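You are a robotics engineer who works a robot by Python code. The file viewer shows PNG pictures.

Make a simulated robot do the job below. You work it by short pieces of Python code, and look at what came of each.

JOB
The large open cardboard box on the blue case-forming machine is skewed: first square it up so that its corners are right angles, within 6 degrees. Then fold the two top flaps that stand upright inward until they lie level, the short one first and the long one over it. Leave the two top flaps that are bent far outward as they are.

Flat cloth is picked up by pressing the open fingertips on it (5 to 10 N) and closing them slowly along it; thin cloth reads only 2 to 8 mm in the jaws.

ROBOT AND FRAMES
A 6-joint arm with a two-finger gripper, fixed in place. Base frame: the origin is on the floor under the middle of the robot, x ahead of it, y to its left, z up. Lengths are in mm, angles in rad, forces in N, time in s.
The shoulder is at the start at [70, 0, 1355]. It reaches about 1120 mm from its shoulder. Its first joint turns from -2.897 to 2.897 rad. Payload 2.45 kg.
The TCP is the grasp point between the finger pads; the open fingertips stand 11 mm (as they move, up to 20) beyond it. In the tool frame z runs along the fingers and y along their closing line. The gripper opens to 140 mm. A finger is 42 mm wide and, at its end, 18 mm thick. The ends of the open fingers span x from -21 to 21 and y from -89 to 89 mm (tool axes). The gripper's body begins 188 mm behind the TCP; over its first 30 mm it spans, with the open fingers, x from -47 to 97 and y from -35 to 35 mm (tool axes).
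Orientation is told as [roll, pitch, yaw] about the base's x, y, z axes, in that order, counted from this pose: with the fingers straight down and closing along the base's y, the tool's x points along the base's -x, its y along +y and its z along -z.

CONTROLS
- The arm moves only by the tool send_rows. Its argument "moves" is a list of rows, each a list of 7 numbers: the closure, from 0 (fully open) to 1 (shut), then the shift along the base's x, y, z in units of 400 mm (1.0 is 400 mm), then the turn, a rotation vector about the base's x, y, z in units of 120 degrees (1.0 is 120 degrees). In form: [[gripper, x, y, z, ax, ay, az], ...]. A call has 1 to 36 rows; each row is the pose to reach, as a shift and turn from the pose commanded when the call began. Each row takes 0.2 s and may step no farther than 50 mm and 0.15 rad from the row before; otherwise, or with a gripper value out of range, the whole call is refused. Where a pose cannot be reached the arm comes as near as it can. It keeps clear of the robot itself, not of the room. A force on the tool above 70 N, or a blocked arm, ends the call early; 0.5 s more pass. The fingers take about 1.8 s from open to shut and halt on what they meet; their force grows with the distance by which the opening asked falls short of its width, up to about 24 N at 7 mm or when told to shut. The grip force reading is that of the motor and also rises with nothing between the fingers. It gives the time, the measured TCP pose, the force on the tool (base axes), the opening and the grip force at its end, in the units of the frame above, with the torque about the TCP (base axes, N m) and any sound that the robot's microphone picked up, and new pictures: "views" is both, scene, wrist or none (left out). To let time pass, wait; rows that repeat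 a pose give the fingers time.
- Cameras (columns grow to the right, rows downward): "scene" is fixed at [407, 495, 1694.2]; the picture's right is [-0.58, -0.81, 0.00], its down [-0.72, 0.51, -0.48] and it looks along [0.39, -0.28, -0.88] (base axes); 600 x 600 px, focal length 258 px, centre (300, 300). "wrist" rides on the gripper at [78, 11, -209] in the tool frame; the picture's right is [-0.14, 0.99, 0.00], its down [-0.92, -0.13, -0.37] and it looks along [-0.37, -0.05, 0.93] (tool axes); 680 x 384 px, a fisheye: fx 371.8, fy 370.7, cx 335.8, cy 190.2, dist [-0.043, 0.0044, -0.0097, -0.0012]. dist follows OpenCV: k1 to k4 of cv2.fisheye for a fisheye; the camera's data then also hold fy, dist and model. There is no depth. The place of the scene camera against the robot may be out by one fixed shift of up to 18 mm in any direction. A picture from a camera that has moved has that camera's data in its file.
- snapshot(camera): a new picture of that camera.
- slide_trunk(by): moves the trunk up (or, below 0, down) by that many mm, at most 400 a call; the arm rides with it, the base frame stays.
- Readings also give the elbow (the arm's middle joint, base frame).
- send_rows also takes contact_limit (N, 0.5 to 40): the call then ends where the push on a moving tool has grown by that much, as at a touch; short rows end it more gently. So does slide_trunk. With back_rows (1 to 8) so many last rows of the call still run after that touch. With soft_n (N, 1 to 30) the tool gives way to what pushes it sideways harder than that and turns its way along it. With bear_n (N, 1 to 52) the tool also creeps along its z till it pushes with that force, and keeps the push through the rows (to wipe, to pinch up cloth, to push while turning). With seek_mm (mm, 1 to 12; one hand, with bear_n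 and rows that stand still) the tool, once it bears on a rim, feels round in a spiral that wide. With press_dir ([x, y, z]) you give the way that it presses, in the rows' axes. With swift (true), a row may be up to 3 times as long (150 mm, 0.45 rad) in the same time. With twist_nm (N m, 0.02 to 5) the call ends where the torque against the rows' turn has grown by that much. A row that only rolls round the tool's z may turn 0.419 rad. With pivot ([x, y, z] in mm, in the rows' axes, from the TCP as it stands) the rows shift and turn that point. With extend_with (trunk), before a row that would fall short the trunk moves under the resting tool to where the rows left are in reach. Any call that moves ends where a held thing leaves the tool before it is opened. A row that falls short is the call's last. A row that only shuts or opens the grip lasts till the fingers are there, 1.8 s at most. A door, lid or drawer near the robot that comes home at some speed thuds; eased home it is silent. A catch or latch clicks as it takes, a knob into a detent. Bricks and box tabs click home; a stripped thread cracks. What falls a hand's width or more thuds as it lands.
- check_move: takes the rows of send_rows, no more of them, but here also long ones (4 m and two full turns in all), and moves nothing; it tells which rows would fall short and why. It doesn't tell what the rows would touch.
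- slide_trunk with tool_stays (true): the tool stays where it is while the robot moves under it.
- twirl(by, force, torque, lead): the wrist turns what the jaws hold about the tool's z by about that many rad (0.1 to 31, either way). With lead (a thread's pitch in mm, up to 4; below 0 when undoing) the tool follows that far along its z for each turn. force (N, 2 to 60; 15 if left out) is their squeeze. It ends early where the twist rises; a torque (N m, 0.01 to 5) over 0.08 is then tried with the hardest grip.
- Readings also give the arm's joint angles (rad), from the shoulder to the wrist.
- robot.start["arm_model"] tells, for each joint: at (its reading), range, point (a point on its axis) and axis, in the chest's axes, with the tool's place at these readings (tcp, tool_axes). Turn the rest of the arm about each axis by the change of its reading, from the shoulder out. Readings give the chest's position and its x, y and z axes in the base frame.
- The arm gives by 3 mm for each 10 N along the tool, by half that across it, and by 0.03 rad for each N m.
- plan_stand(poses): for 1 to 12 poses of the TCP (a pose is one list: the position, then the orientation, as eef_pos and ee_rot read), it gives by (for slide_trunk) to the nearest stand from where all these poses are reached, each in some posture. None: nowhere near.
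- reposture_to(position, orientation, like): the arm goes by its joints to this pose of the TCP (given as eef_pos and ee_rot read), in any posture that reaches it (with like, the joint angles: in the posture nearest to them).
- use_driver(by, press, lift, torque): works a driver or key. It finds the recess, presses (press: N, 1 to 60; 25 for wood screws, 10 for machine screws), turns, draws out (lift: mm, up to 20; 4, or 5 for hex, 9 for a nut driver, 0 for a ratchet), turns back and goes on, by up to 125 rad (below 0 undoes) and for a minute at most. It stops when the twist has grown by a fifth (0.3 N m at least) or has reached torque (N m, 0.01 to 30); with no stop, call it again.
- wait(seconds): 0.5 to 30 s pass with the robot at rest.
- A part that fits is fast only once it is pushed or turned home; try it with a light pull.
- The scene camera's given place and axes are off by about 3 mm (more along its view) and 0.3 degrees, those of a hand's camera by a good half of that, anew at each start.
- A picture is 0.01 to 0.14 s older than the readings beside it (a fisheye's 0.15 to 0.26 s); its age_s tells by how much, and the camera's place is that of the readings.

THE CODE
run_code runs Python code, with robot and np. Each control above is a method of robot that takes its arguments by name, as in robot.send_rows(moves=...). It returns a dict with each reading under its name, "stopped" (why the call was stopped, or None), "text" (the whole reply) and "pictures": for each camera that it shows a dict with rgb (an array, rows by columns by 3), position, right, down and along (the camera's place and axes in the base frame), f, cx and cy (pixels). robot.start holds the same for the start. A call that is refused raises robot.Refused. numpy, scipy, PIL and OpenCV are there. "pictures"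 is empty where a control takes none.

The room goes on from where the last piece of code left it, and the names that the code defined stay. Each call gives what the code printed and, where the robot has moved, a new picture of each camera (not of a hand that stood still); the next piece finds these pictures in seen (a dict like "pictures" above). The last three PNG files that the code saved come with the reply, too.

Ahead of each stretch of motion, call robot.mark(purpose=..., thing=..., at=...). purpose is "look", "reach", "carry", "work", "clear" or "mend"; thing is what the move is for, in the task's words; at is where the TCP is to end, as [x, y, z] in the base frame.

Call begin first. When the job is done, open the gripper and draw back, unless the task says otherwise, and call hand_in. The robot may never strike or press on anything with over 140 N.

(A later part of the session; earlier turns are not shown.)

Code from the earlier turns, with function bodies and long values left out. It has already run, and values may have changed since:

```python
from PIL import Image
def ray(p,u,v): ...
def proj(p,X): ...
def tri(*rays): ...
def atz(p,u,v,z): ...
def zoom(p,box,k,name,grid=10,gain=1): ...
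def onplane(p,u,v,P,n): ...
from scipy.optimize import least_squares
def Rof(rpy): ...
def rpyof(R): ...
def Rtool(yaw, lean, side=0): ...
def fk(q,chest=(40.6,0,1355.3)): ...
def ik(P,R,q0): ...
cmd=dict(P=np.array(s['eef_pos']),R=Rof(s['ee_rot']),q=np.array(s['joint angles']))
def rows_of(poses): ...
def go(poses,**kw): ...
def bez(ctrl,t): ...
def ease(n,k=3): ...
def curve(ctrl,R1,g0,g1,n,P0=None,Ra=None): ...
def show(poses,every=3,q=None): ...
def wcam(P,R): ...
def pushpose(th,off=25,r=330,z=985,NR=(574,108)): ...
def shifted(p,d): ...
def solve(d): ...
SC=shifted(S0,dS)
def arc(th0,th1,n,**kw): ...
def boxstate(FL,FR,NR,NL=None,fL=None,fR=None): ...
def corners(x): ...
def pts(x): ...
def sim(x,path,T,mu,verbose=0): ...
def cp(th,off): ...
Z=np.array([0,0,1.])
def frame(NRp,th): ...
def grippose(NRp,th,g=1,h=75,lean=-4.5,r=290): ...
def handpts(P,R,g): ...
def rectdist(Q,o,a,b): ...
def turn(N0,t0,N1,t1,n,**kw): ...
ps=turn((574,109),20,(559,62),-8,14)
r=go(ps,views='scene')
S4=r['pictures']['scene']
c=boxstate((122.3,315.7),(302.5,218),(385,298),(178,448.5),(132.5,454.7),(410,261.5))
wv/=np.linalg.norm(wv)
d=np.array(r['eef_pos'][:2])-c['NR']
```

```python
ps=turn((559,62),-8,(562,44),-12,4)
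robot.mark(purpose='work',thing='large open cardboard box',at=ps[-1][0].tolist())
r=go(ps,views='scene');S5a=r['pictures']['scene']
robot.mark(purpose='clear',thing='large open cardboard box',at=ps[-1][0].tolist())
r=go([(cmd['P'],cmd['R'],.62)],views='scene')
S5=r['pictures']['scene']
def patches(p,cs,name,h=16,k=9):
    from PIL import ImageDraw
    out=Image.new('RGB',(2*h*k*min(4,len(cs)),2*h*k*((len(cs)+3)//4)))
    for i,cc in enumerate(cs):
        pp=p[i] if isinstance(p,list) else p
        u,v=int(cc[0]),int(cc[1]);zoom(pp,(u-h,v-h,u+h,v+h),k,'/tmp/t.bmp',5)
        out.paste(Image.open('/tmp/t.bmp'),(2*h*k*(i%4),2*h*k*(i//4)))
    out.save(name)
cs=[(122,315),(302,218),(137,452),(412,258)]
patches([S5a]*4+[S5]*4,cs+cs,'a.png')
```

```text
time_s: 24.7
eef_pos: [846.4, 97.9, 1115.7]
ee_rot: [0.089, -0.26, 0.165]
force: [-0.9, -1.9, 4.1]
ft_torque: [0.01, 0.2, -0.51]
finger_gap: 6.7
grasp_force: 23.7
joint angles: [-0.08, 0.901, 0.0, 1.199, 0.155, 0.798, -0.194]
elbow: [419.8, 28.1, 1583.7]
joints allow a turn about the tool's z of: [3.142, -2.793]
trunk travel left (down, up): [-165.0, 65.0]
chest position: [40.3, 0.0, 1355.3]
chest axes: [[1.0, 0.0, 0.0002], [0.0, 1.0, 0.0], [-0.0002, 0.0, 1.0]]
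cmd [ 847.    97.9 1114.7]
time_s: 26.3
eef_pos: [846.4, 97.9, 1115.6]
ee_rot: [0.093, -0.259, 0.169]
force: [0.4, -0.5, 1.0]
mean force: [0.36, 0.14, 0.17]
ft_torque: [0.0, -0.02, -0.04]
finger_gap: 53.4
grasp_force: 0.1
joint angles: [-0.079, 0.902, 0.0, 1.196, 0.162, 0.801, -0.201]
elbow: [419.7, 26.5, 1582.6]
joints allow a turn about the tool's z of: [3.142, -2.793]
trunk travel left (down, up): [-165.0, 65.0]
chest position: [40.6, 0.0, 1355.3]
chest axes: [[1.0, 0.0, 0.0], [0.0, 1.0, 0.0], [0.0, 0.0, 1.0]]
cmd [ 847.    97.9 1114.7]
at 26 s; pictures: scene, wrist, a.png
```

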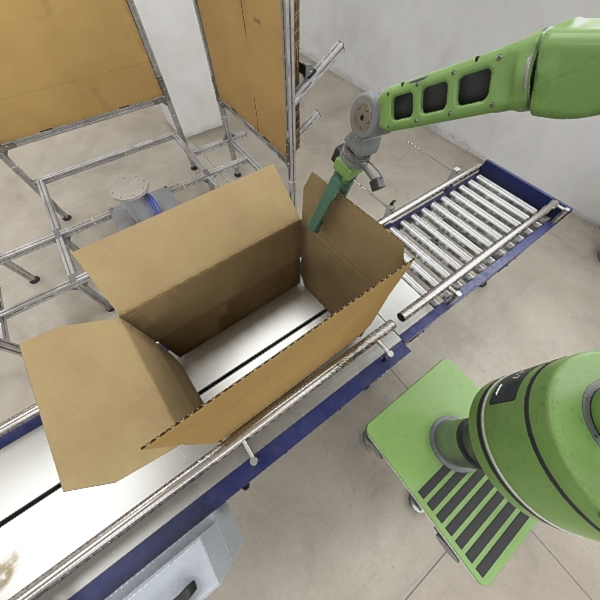

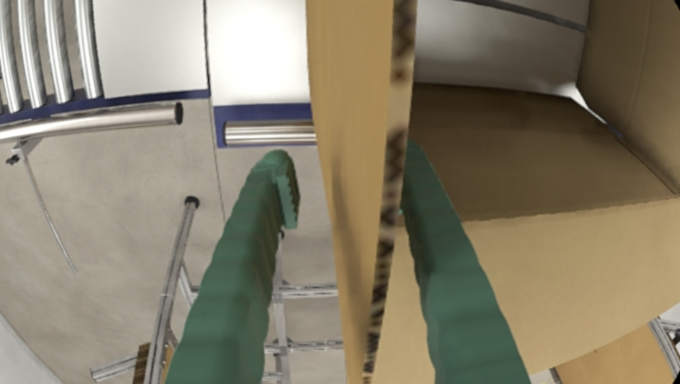

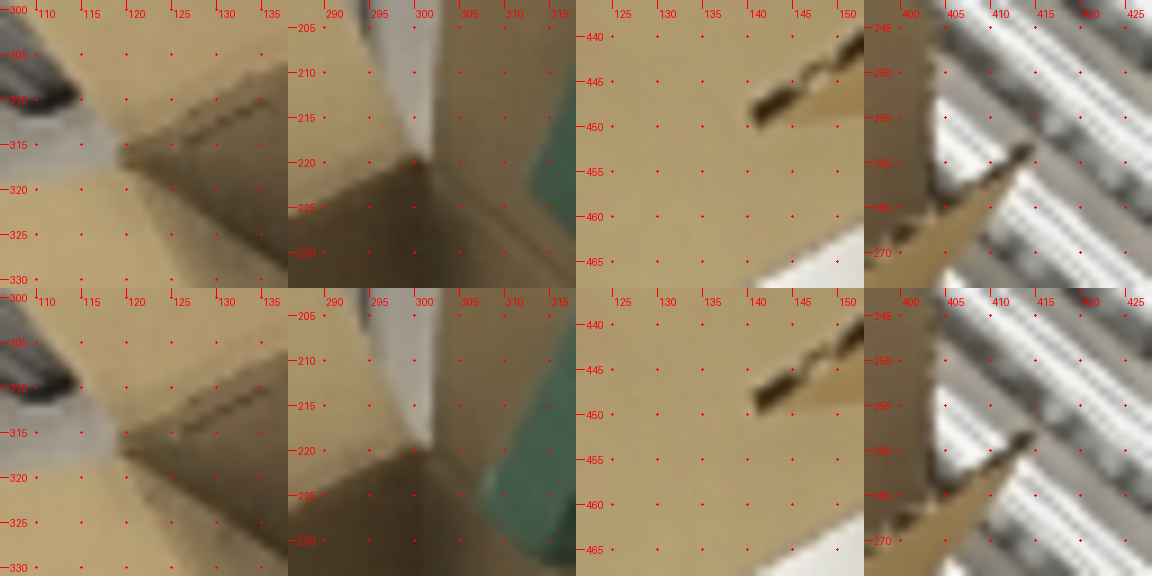

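```python
def box2(FL,FR,fL,fR):
    FL,FR=atz(SC,*FL,1040)[:2],atz(SC,*FR,1040)[:2];a,b=atz(SC,*fL,1235)[:2],atz(SC,*fR,1235)[:2]
    l=(FL-FR)+(a-b);w=(FL+FR-a-b)/2
    yaw=np.degrees(np.arctan2(-l[0],l[1]));th=np.degrees(np.arctan2(-w[1],w[0]))
    print(FL,FR,a,b,'yaw %.1f wall %.1f skew %.1f'%(yaw,th,yaw+th))
box2((119.2,316.4),(301.8,219),(140.7,449),(414.7,258.3))
zoom(S5,(250,130,430,370),5,'b.png',20)
print(atz(SC,388.5,296,1040))
```

```text
[937.6 735.6] [944.5 106. ] [532.1 707.9] [540.3  90.5] yaw 0.7 wall -3.0 skew -2.4
[ 550.    79.7 1040. ]
at 26 s; pictures: b.png
```

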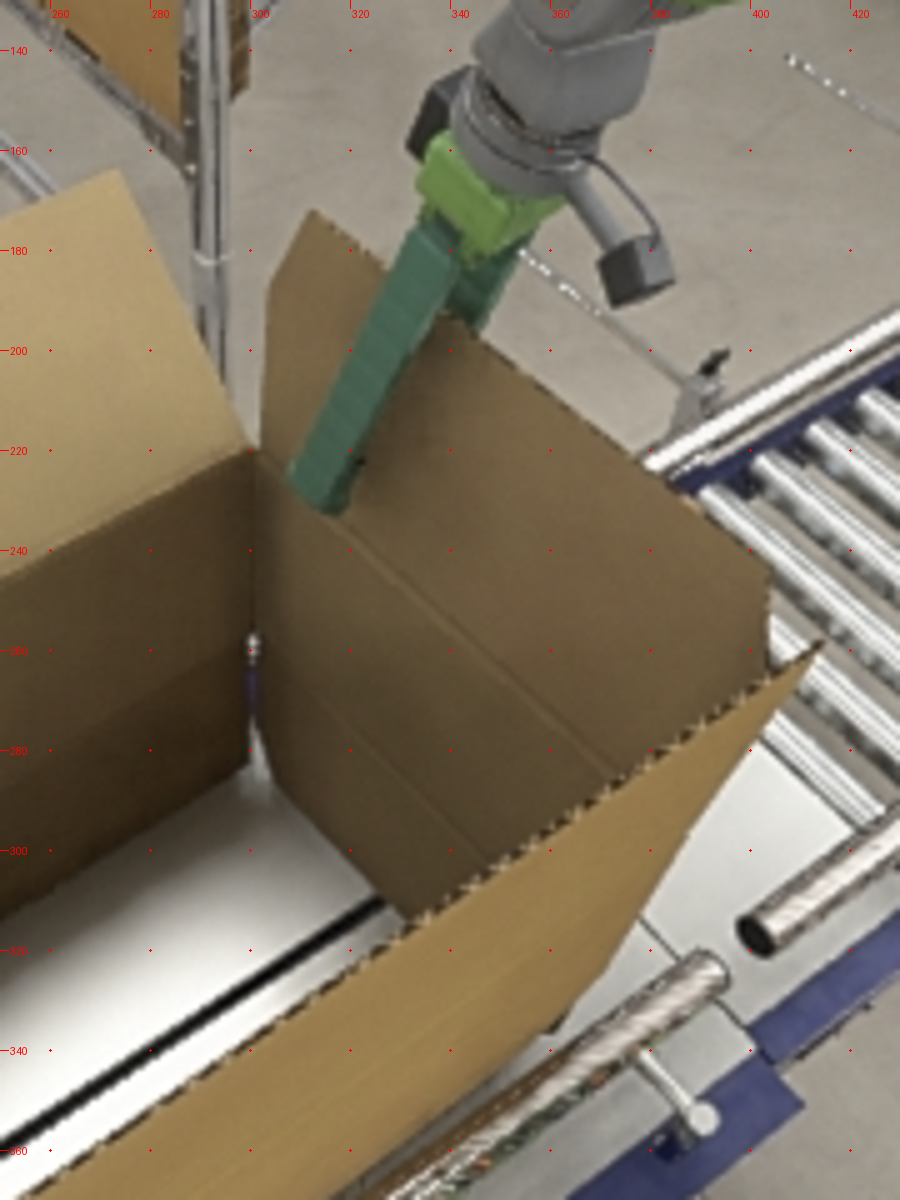

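```python
o,w,m=frame((550,80),-3.6)
Rf=Rtool(3.6,8,-10)
def foldpose(phi,g=.5,R=Rf,rr=195):
    a=np.radians(phi);u=Z*np.cos(a)+m*np.sin(a);n=m*np.cos(a)-Z*np.sin(a)
    c=o+rr*w+(167-8*a)*u-11*n
    return c-R@np.array([0,-(70*(1-g)+9),11]),R,g
P=foldpose(-8)[0]
up=curve([(cmd['P']+P)/2+[0,-3,15],P],Rf,.62,.5,7)
fold=[foldpose(-8+68*e) for e in ease(13,2)]
show(up+fold)
robot.mark(purpose='reach',thing='upright short top flap',at=P.tolist())
r=go(up)
robot.mark(purpose='work',thing='upright short top flap',at=foldpose(93)[0].tolist())
r=go(fold,views='both')
S6=r['pictures']['scene'];zoom(S6,(240,150,430,370),5,'b.png',20)
patches(S6,cs,'a.png')
```

```text
0 [ 843.2   97.7 1119.7] [-0.08, 0.89, -0.0, 1.21, 0.17, 0.81, -0.22] 0.0
3 [ 784.7   97.2 1186.1] [-0.07, 0.72, -0.0, 1.34, 0.19, 0.91, -0.16] 0.0
6 [ 741.6   99.2 1223.2] [-0.06, 0.61, -0.0, 1.43, 0.21, 0.97, -0.12] 0.0
9 [ 739.3  135.1 1225. ] [-0.12, 0.61, -0.0, 1.42, 0.2, 0.97, -0.06] 0.0
12 [ 736.1  186.9 1213.5] [-0.2, 0.63, -0.0, 1.41, 0.19, 0.94, 0.03] 0.0
15 [ 733.3  231.7 1186.4] [-0.27, 0.68, -0.0, 1.41, 0.18, 0.89, 0.09] 0.0
18 [ 731.3  262.8 1150.8] [-0.32, 0.73, -0.0, 1.41, 0.18, 0.83, 0.13] 0.0
19 [ 731.2  265.  1147.1] [-0.32, 0.74, -0.0, 1.41, 0.18, 0.82, 0.13] 0.0
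time_s: 28.1
eef_pos: [740.7, 98.9, 1224.0]
ee_rot: [0.178, -0.144, 0.062]
force: [-1.2, -0.1, -0.1]
ft_torque: [0.03, 0.02, 0.0]
finger_gap: 69.5
grasp_force: 0.1
joint angles: [-0.063, 0.607, 0.0, 1.433, 0.213, 0.969, -0.122]
elbow: [339.5, 16.9, 1672.4]
joints allow a turn about the tool's z of: [3.142, -2.793]
trunk travel left (down, up): [-165.0, 65.0]
chest position: [40.6, -0.1, 1355.3]
chest axes: [[1.0, 0.0, 0.0], [0.0, 1.0, 0.0001], [0.0, -0.0001, 1.0]]
cmd [ 741.6   99.2 1223.2]
time_s: 31.2
eef_pos: [731.9, 263.8, 1146.6]
ee_rot: [0.174, -0.139, 0.065]
force: [0.0, -0.5, 0.0]
ft_torque: [-0.01, 0.01, 0.0]
finger_gap: 69.5
grasp_force: 0.1
joint angles: [-0.321, 0.744, 0.0, 1.405, 0.183, 0.824, 0.131]
elbow: [363.5, 97.5, 1637.4]
joints allow a turn about the tool's z of: [2.793, -3.142]
trunk travel left (down, up): [-165.0, 65.0]
chest position: [40.5, 0.0, 1355.3]
chest axes: [[1.0, 0.0, 0.0001], [0.0, 1.0, 0.0], [-0.0001, 0.0, 1.0]]
cmd [ 731.2  265.  1147.1]
at 31 s; pictures: scene, wrist, b.png, a.png
```

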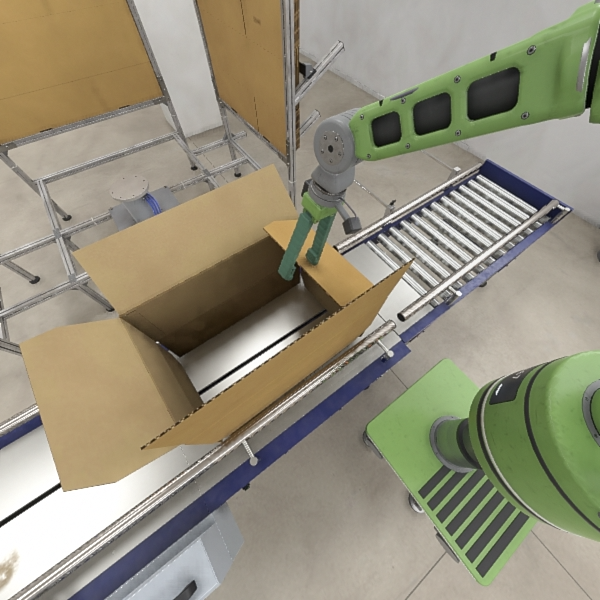

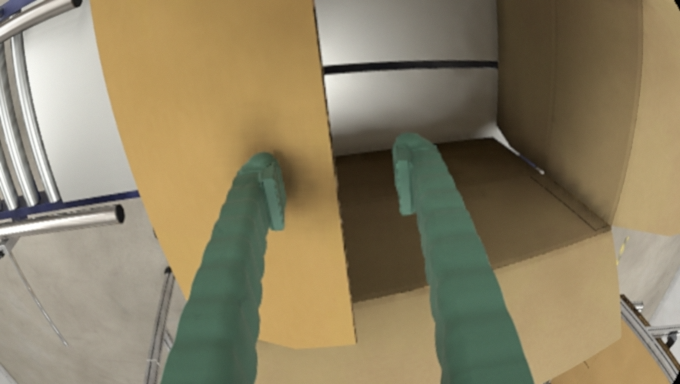

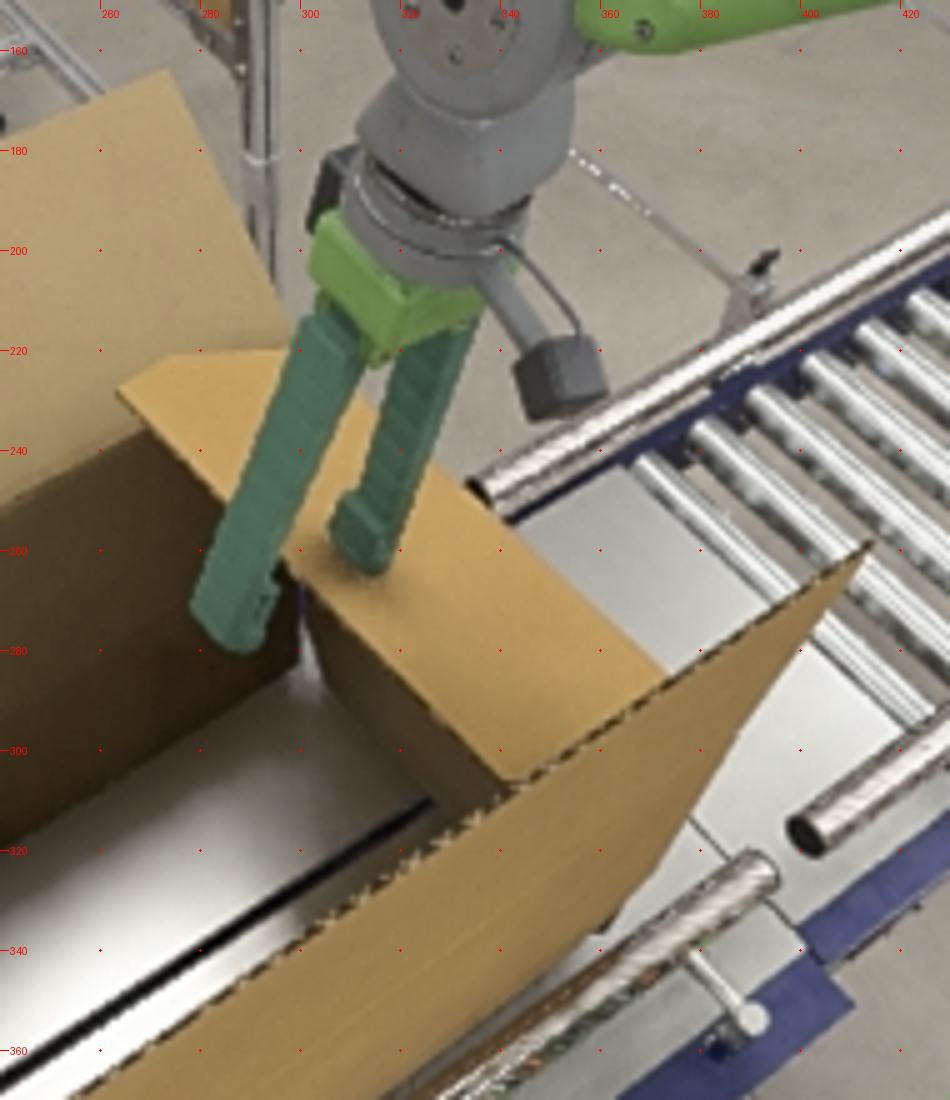

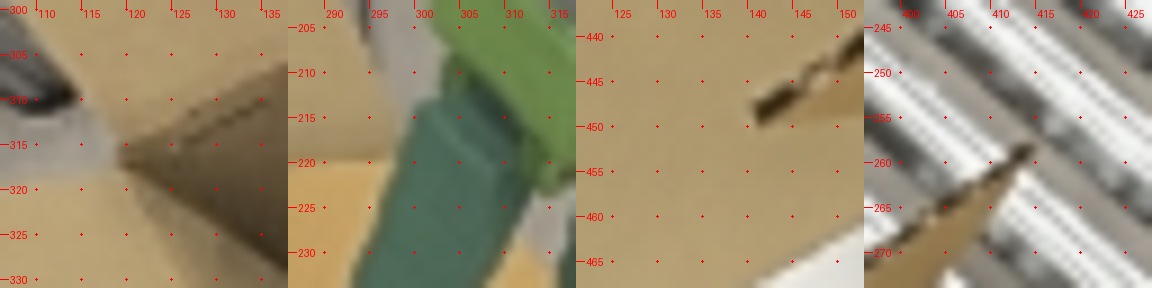

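```python
W6=r['pictures']['wrist']
p,e=tri(ray(SC,263.5,228),ray(W6,356,344));d=p-o;print(p,e,d@w,d@m,d[2],np.degrees(np.arctan2(d@m,d[2])),np.hypot(d@m,d[2]))
def shortang(uv):
    f=lambda x:proj(SC,o+x[1]*w+196*(Z*np.cos(x[0])+m*np.sin(x[0])))[0]-uv
    x=least_squares(f,[1.2,360]).x;return np.degrees(x[0]),x[1]
print(shortang((263.5,228)))
for a in(50,60,70,80,85,90,95,100): print(a,proj(SC,o+360*w+196*(Z*np.cos(np.radians(a))+m*np.sin(np.radians(a)))))
```

```text
[ 896.1  276.6 1140.9] [0.7229192966482044, 0.7229192966481705] 357.72340308439465 174.45368425676384 100.94329012879598 59.945246052204304 201.553059447841
(np.float64(61.3020044497454), np.float64(362.7425812982576))
50 [[269.  216.7]]
60 [[264.5 227.2]]
70 [[261.8 237.1]]
80 [[260.8 245.9]]
85 [[261.  249.8]]
90 [[261.5 253.4]]
95 [[262.4 256.6]]
100 [[263.6 259.5]]
at 31 s; pictures: none, as the robot has not moved
```

```python
fold=[foldpose(60+33*e) for e in ease(8,2)]
r=go(fold,views='both');S7=r['pictures']['scene'];W7=r['pictures']['wrist']
robot.mark(purpose='clear',thing='short top flap',at=(cmd['P']+[0,0,50]).tolist())
r=go(curve([cmd['P']+[0,0,50]],Rf,.5,.5,4),views='both');S8=r['pictures']['scene'];W8=r['pictures']['wrist']
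patches([S7]*4+[S8]*4,[(122,315),(268,250),(137,452),(412,258)]*2,'a.png')
zoom(S8,(240,150,430,370),5,'b.png',20)
```

```text
time_s: 33.2
eef_pos: [729.8, 286.3, 1058.6]
ee_rot: [0.174, -0.139, 0.065]
force: [0.4, 1.1, -1.2]
ft_torque: [-0.03, 0.01, 0.03]
finger_gap: 69.5
grasp_force: 0.0
joint angles: [-0.354, 0.871, 0.0, 1.415, 0.202, 0.682, 0.133]
elbow: [394.6, 118.7, 1592.3]
joints allow a turn about the tool's z of: [2.793, -3.142]
trunk travel left (down, up): [-165.0, 65.0]
chest position: [40.7, 0.0, 1355.3]
chest axes: [[1.0, 0.0, -0.0001], [0.0, 1.0, 0.0], [0.0001, 0.0, 1.0]]
heard: thud
cmd [ 729.8  287.5 1061.2]
time_s: 34.3
eef_pos: [729.3, 289.2, 1110.7]
ee_rot: [0.174, -0.139, 0.065]
force: [0.1, 0.6, 0.8]
ft_torque: [0.01, -0.02, -0.03]
finger_gap: 69.5
grasp_force: 0.1
joint angles: [-0.356, 0.798, 0.0, 1.405, 0.185, 0.763, 0.157]
elbow: [375.1, 110.5, 1615.0]
joints allow a turn about the tool's z of: [2.793, -3.142]
trunk travel left (down, up): [-165.0, 65.0]
chest position: [40.7, 0.0, 1355.3]
chest axes: [[1.0, 0.0, -0.0001], [0.0, 1.0, 0.0], [0.0001, 0.0, 1.0]]
cmd [ 729.8  287.5 1111.2]
at 34 s; pictures: scene, wrist, a.png, b.png
```

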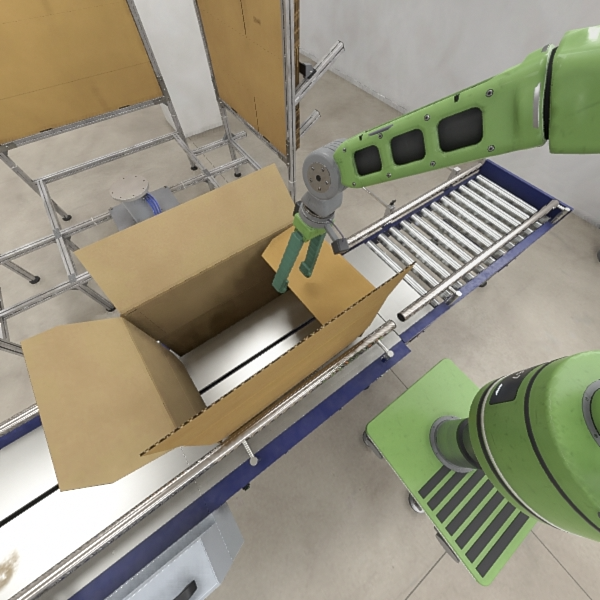

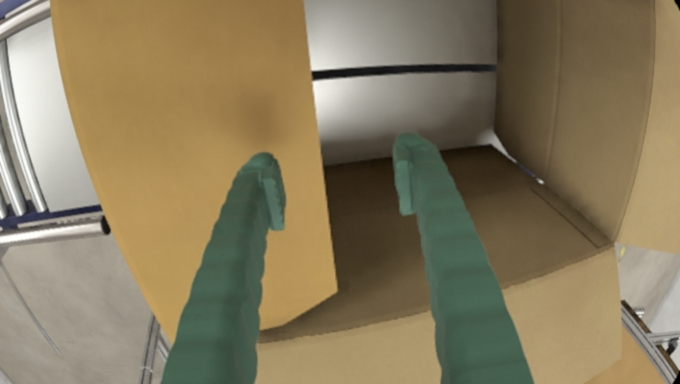

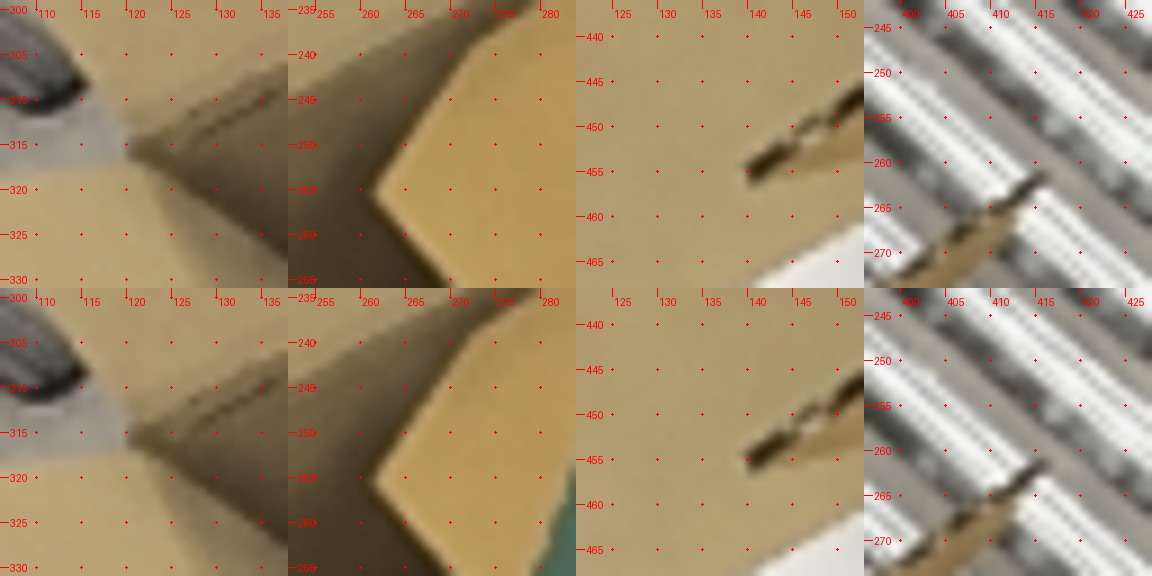

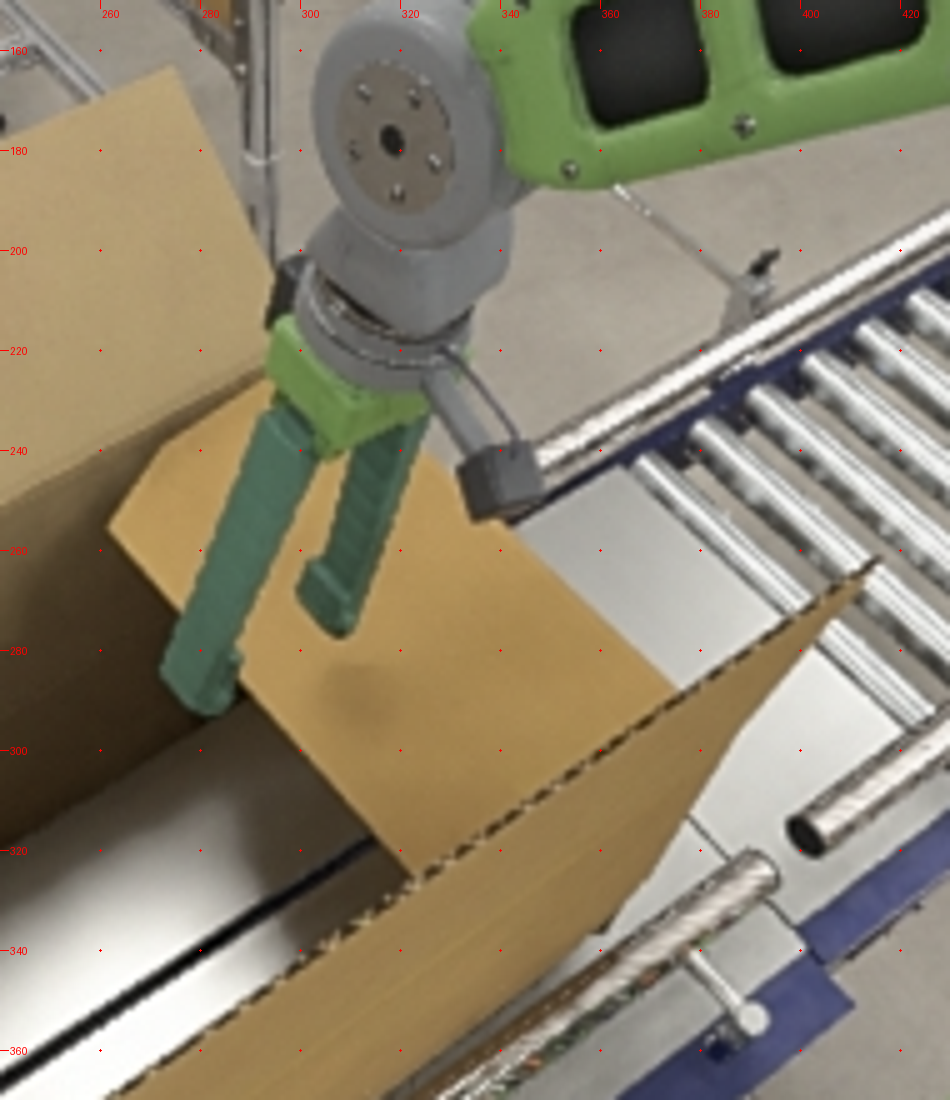

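```python
p,e=tri(ray(SC,261.3,255.5),ray(W8,338.5,292));d=p-o;print(p,e,np.degrees(np.arctan2(d@m,d[2])),shortang((261.3,255.5)))
print('FL',tri(ray(SC,120.3,315.8),ray(W8,615,243)),atz(SC,120.3,315.8,1040))
print(atz(SC,140,455.3,1234),atz(SC,416,261.7,1234))
patches(S8,[(182,446),(388,297),(360,336),(222,442)],'a.png')
dd=np.abs(S8['rgb'].astype(int)-S6['rgb']).max(2);Image.fromarray(np.clip(dd*4,0,255).astype(np.uint8)).resize((900,900)).save('b.png')
zoom(W7,(0,0,680,384),2,'c.png',40)
```

```text
[ 900.3  298.8 1028.3] [1.1679214541662521, 1.1679214541662086] 93.41869960671416 (np.float64(95.09668527664344), np.float64(366.08965110642373))
FL (array([ 929.8,  729.8, 1047.6]), [1.2238267869348234, 1.2238267869349377]) [ 937.6  732.5 1040. ]
[ 524.8  712.1 1234. ] [ 532.5   94.3 1234. ]
at 34 s; pictures: a.png, b.png, c.png
```

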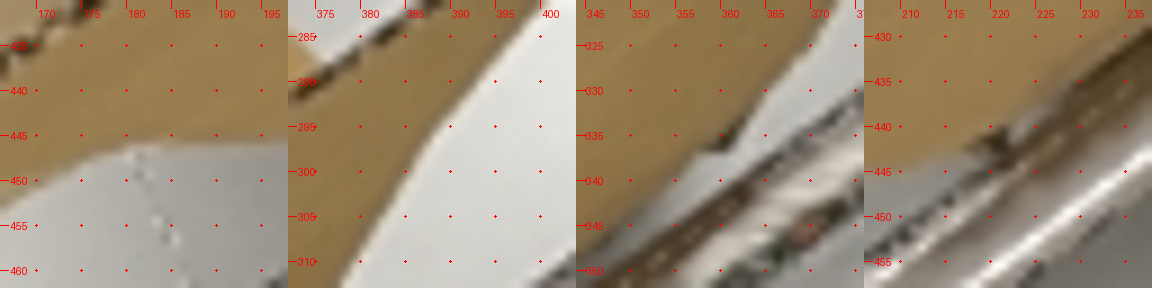

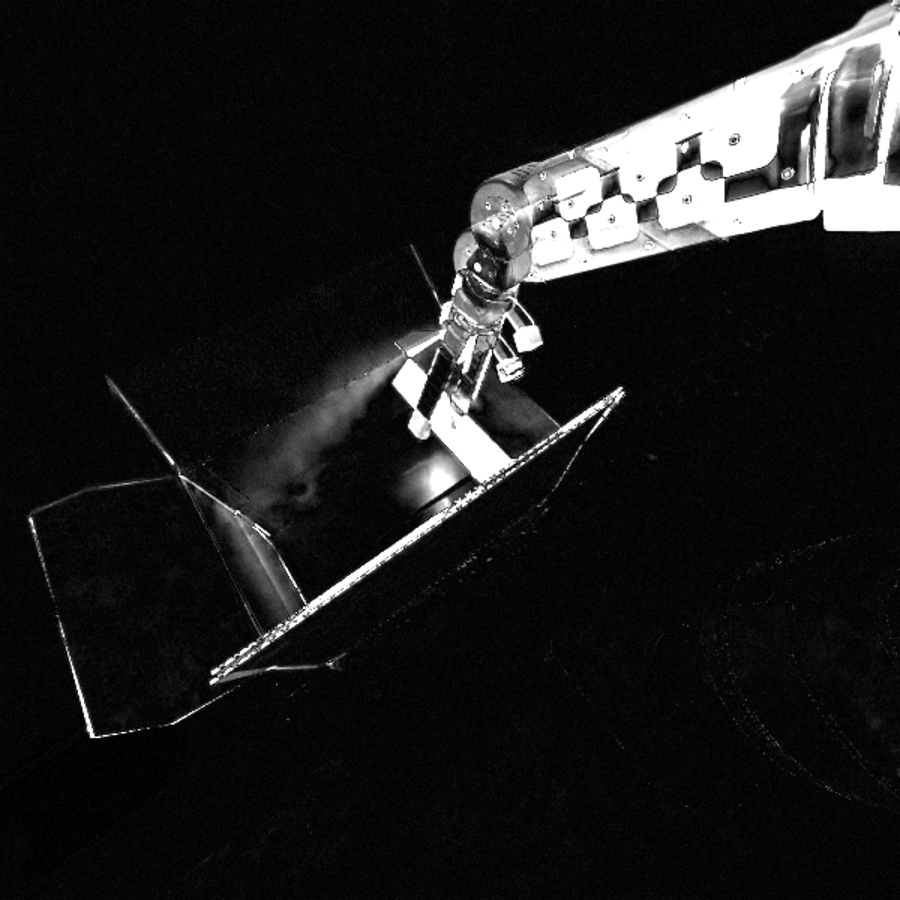

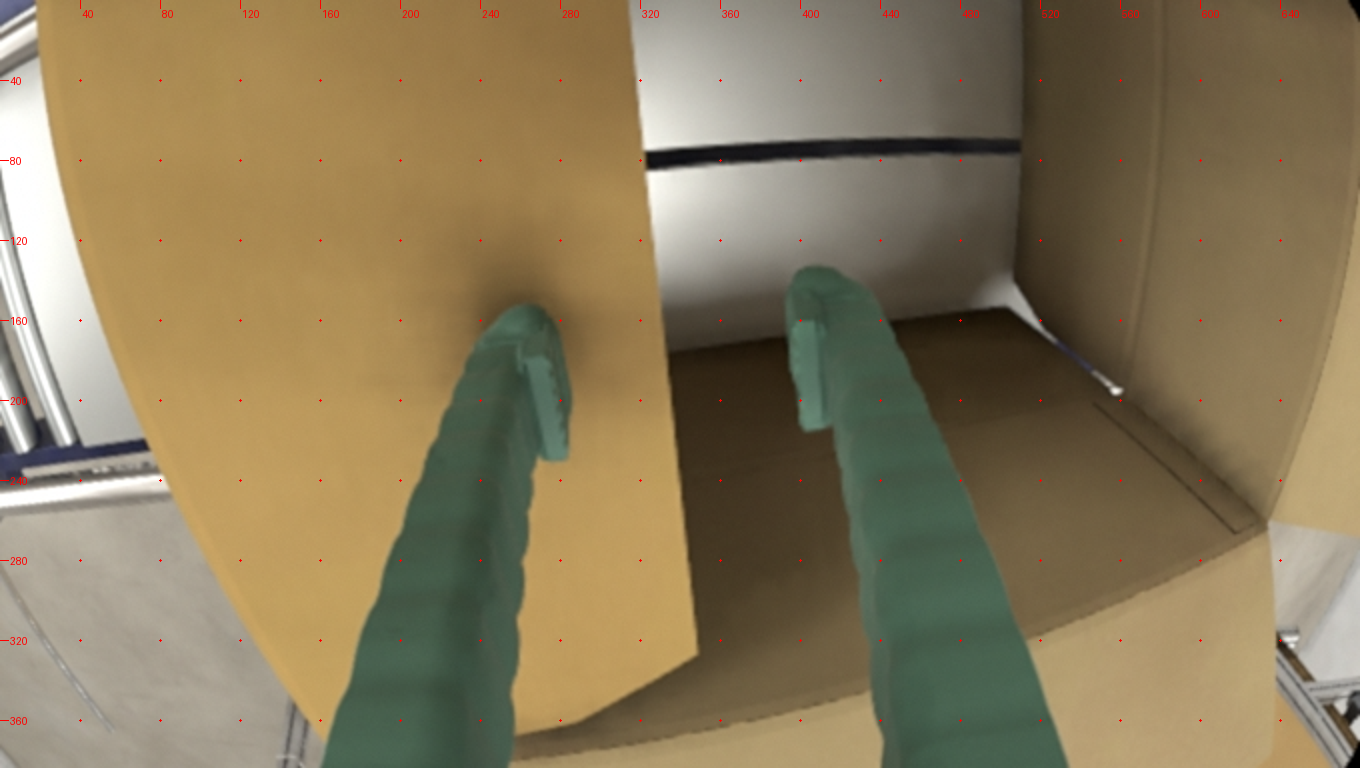

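```python
yw=np.radians(.7);ml=np.array([np.cos(yw),np.sin(yw),0]);ol=np.array([546.5,365,1041.])
Rl=Rtool(.7,15,0)
def longpose(phi,g=.5):
    a=np.radians(phi);u=Z*np.cos(a)+ml*np.sin(a);n=ml*np.cos(a)-Z*np.sin(a)
    sup=max((Rl@np.array([sx*9,0,0]))@n for sx in(-1,1))+9+2.5
    c=ol+(163-9*a)*u-sup*n
    return c-Rl@np.array([0,0,9]),Rl,g
P=longpose(-10)[0]
over=curve([(690,300,1330),(520,350,1380),(430,365,1260),P],Rl,.5,.5,14)
show(over)
print([round(rectdist(handpts(*p),np.array([550,84,1040.]),np.array([-8,628,0.]),196*Z-18*ml)) for p in over])
fold=[longpose(-10+99.5*e) for e in ease(20,3)]
print(robot.check_move(moves=rows_of(over+fold))['text'],fold[-1][0])
```

```text
0 [ 728.5  287.9 1117.9] [-0.36, 0.79, 0.0, 1.4, 0.18, 0.77, 0.17] 0.0
3 [ 697.8  297.2 1207.7] [-0.41, 0.62, 0.0, 1.46, 0.09, 0.87, 0.3] 0.0
6 [ 616.7  320.3 1294.7] [-0.54, 0.39, 0.0, 1.59, -0.02, 0.94, 0.51] 0.0
9 [ 503.6  351.7 1293.9] [-0.75, 0.23, 0.0, 1.83, -0.16, 0.89, 0.82] 0.0
12 [ 490.3  364.4 1212.7] [-0.82, 0.33, 0.0, 1.93, -0.28, 0.72, 1.01] 0.0
13 [ 495.4  364.4 1208.2] [-0.82, 0.35, -0.0, 1.92, -0.29, 0.71, 1.01] 0.0
[93, 98, 114, 139, 123, 102, 80, 60, 51, 46, 30, 26, 17, 12]
every row is in reach [ 693.   366.8 1064.7]
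at 34 s; pictures: scene, wrist
```

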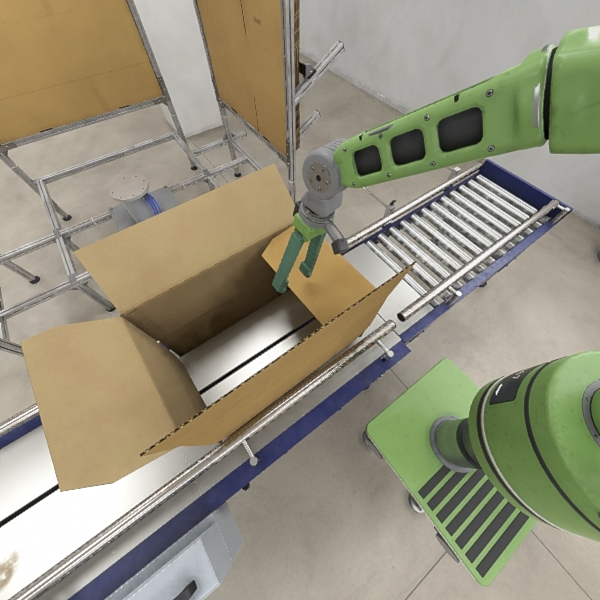

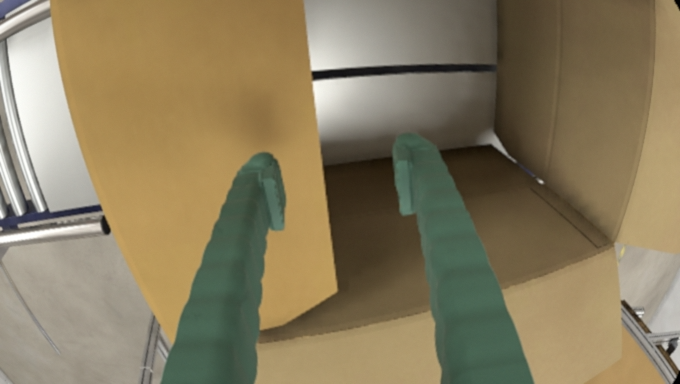

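```python
robot.mark(purpose='reach',thing='upright long top flap',at=P.tolist())
r=go(over)
if not r['stopped']:
    robot.mark(purpose='work',thing='upright long top flap',at=longpose(89.5)[0].tolist())
    r=go([longpose(-10+84*e) for e in ease(17,3)],views='both')
    S9=r['pictures']['scene'];W9=r['pictures']['wrist']
    zoom(S9,(80,180,420,480),4,'a.png',20)
    zoom(W9,(0,0,680,384),2,'c.png',40)
```

```text
time_s: 37.6
eef_pos: [496.8, 363.0, 1207.5]
ee_rot: [-0.004, -0.261, 0.011]
force: [-0.4, 0.1, -0.8]
ft_torque: [-0.05, 0.0, 0.0]
finger_gap: 69.5
grasp_force: 0.0
joint angles: [-0.813, 0.349, 0.0, 1.916, -0.291, 0.714, 1.007]
elbow: [195.9, 132.8, 1734.9]
joints allow a turn about the tool's z of: [1.92, -4.014]
trunk travel left (down, up): [-165.0, 65.0]
chest position: [40.5, 0.2, 1355.3]
chest axes: [[1.0, 0.0, 0.0001], [0.0, 1.0, -0.0001], [-0.0001, 0.0001, 1.0]]
cmd [ 495.4  364.4 1208.2]
time_s: 41.5
eef_pos: [686.8, 367.1, 1102.7]
ee_rot: [-0.002, -0.261, 0.011]
force: [0.7, -0.1, 1.0]
ft_torque: [0.02, -0.01, 0.0]
finger_gap: 69.5
grasp_force: 0.1
joint angles: [-0.602, 0.789, 0.0, 1.457, -0.232, 0.691, 0.754]
elbow: [340.2, 185.5, 1620.2]
joints allow a turn about the tool's z of: [2.269, -3.665]
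trunk travel left (down, up): [-165.0, 65.0]
chest position: [40.6, 0.0, 1355.3]
chest axes: [[1.0, 0.0, 0.0], [0.0, 1.0, 0.0], [0.0, 0.0, 1.0]]
cmd [ 686.5  366.7 1102.6]
at 41 s; pictures: scene, wrist, a.png, c.png
```

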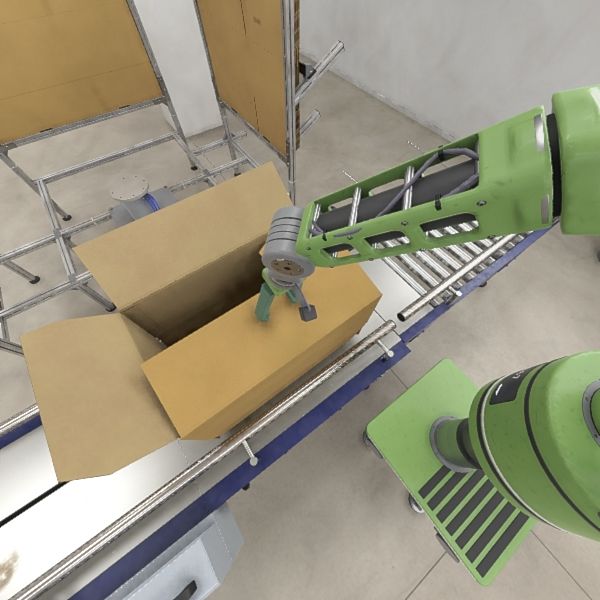

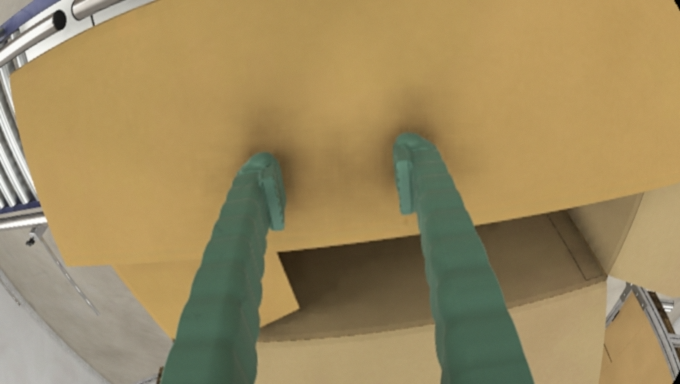

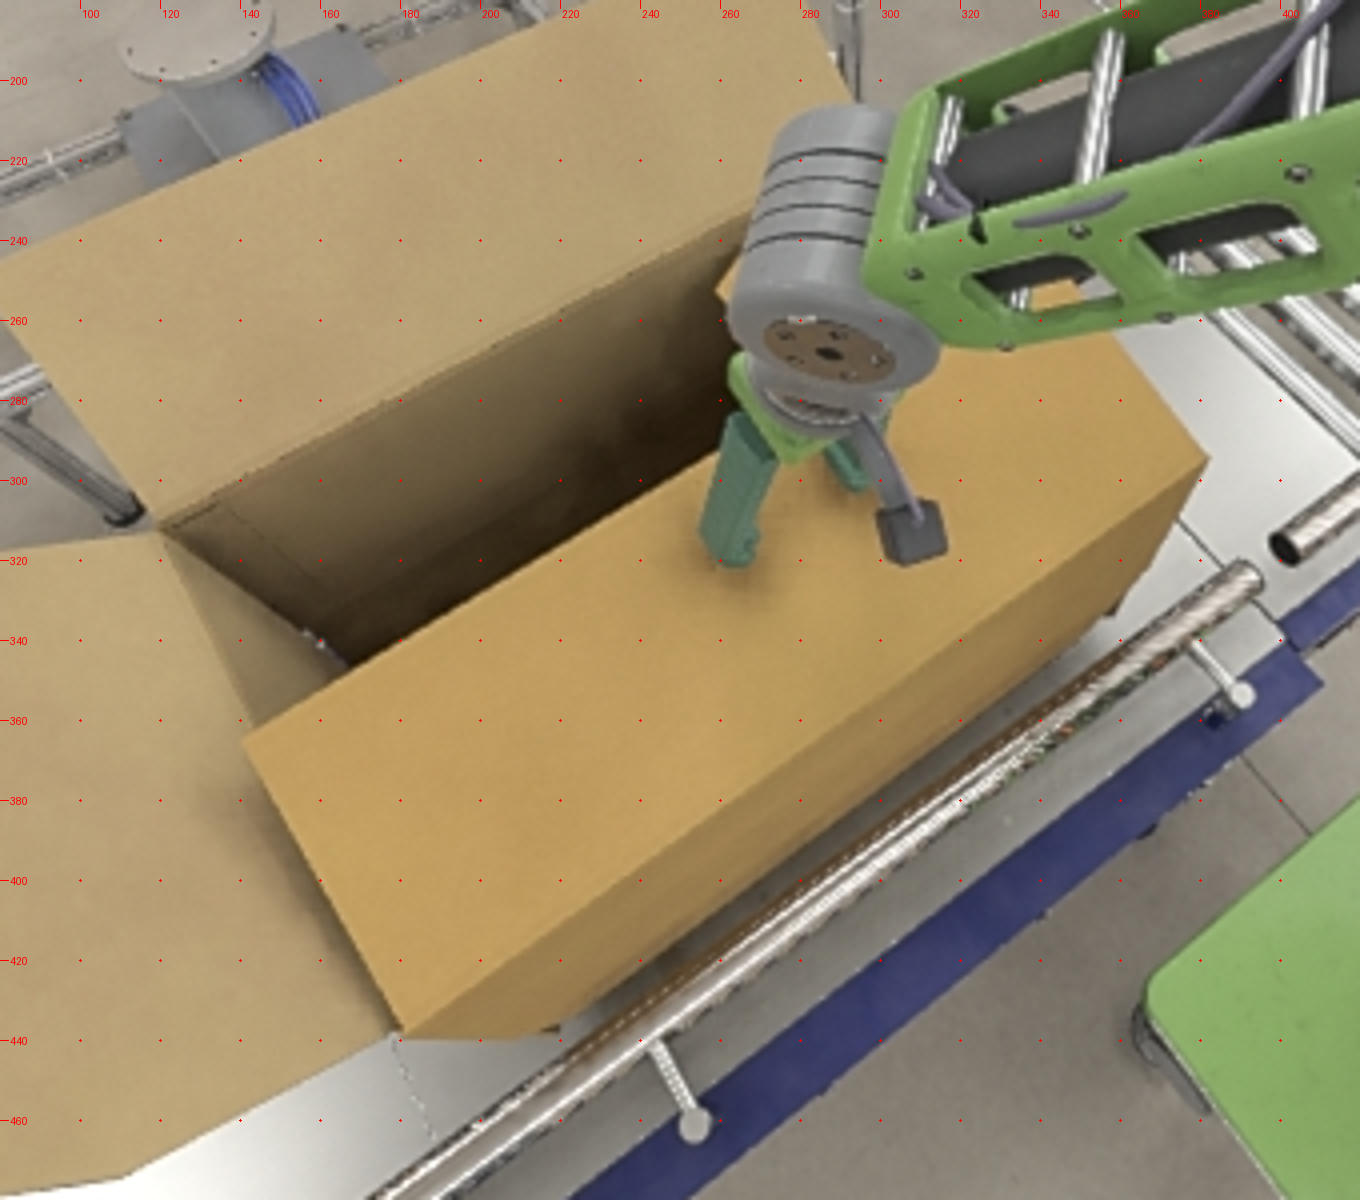

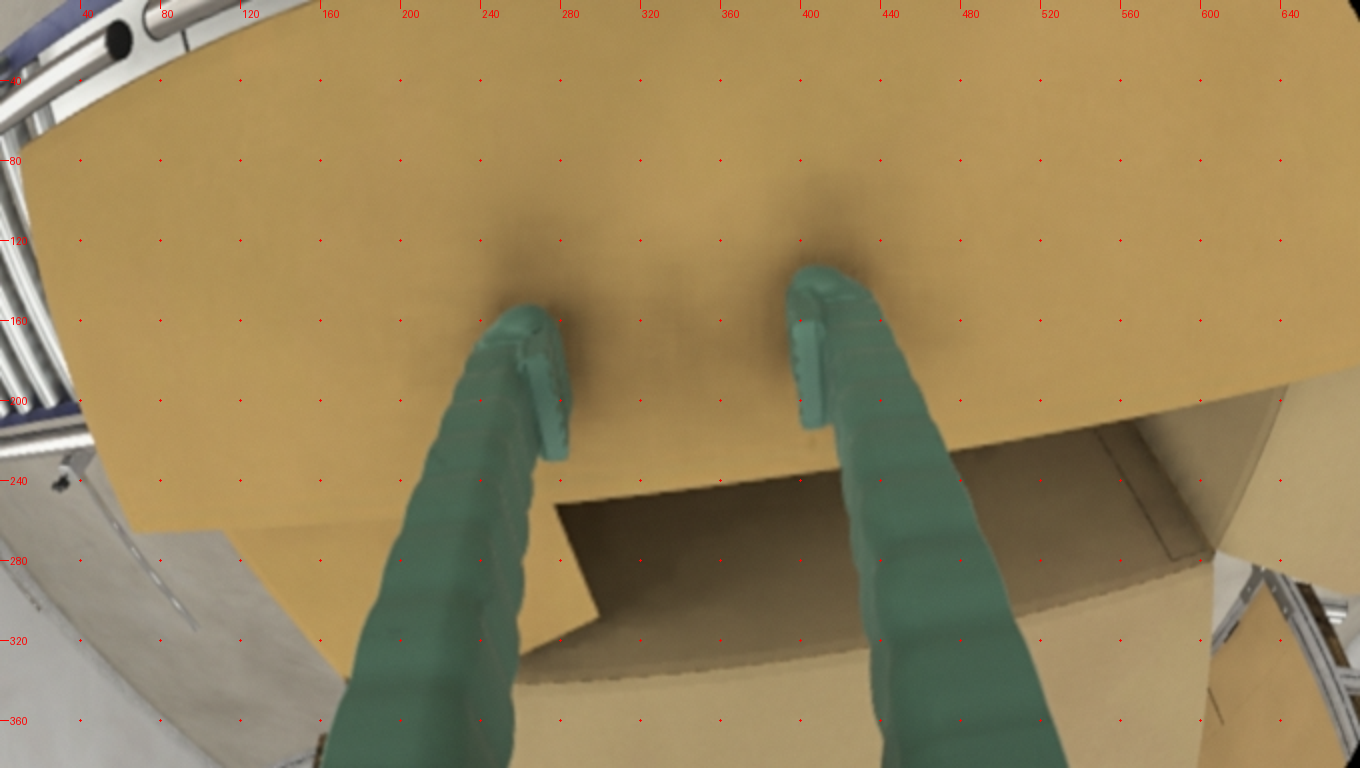

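```python
print('hingeR',tri(ray(SC,382.5,294),ray(W9,10,74)))
print('FL',tri(ray(SC,119.3,312),ray(W9,607.5,276)))
print('short tip',tri(ray(SC,258.5,252.5),ray(W9,299.5,308)))
for zh in(1041,1046):
    hl=atz(SC,181,437.5,zh);hr=atz(SC,382.5,294,zh);l=(hl-hr)/np.linalg.norm(hl-hr);mm=np.array([l[1],-l[0],0])
    def f(x):
        u=x[1]*(Z*np.cos(x[0])+mm*np.sin(x[0]))
        return np.r_[proj(SC,hl+u)[0]-(140.3,365.3),proj(W9,hr+u)[0]-(66,266),(x[1]-198)/3]
    sol=least_squares(f,[1.3,198]);print(hl,hr,np.degrees(sol.x[0]),sol.x[1],sol.fun)
o1,d1=ray(SC,140.3,365.3);_,d2=ray(SC,258,293);n1=np.cross(d1,d2)
print([onplane(W9,*uv,o1,n1) for uv in[(66,266),(278,252),(500,221),(643,192)]])
```

```text
hingeR (array([ 563.3,   92.2, 1044.1]), [0.6312225889542187, 0.6312225889546857])
FL (array([ 945.8,  729.9, 1044.7]), [1.1540045629137352, 1.1540045629132745])
short tip (array([ 919.9,  297.8, 1021.7]), [0.6846261291920882, 0.684626129192079])
[ 557.8  714.7 1041. ] [ 564.7   89.8 1041. ] 74.85900245817218 193.52485144952038 [-1.1 -1.3  0.2 -0.3 -1.5]
[ 556.6  713.  1046. ] [ 563.4   93.  1046. ] 75.6104809009067 192.18638684301212 [-0.6 -1.3  0.2 -0.  -1.9]
[array([ 761.7,   76.9, 1081.9]), array([ 751.1,  316.1, 1090. ]), array([ 744.8,  485.5, 1093.7]), array([ 738.5,  644.7, 1097.8])]
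at 41 s; pictures: none, as the robot has not moved
```

```python
r=go([longpose(74+15*e) for e in ease(6,3)],views='both')
S10=r['pictures']['scene'];W10=r['pictures']['wrist']
zoom(S10,(80,180,420,480),4,'a.png',20)
zoom(W10,(0,0,680,384),2,'c.png',40)
```

```text
time_s: 42.9
eef_pos: [693.2, 368.0, 1071.2]
ee_rot: [0.0, -0.264, 0.009]
force: [-1.3, -2.1, 12.7]
ft_torque: [-0.01, 0.17, 0.02]
finger_gap: 69.5
grasp_force: 0.2
joint angles: [-0.597, 0.845, 0.0, 1.443, -0.241, 0.648, 0.763]
elbow: [347.1, 191.1, 1599.4]
joints allow a turn about the tool's z of: [2.269, -3.665]
trunk travel left (down, up): [-165.0, 65.0]
chest position: [38.7, -0.2, 1356.8]
chest axes: [[1.0, 0.0, 0.0007], [0.0, 1.0, 0.0004], [-0.0007, -0.0004, 1.0]]
heard: thud
cmd [ 692.9  366.8 1066. ]
at 43 s; pictures: scene, wrist, a.png, c.png
```

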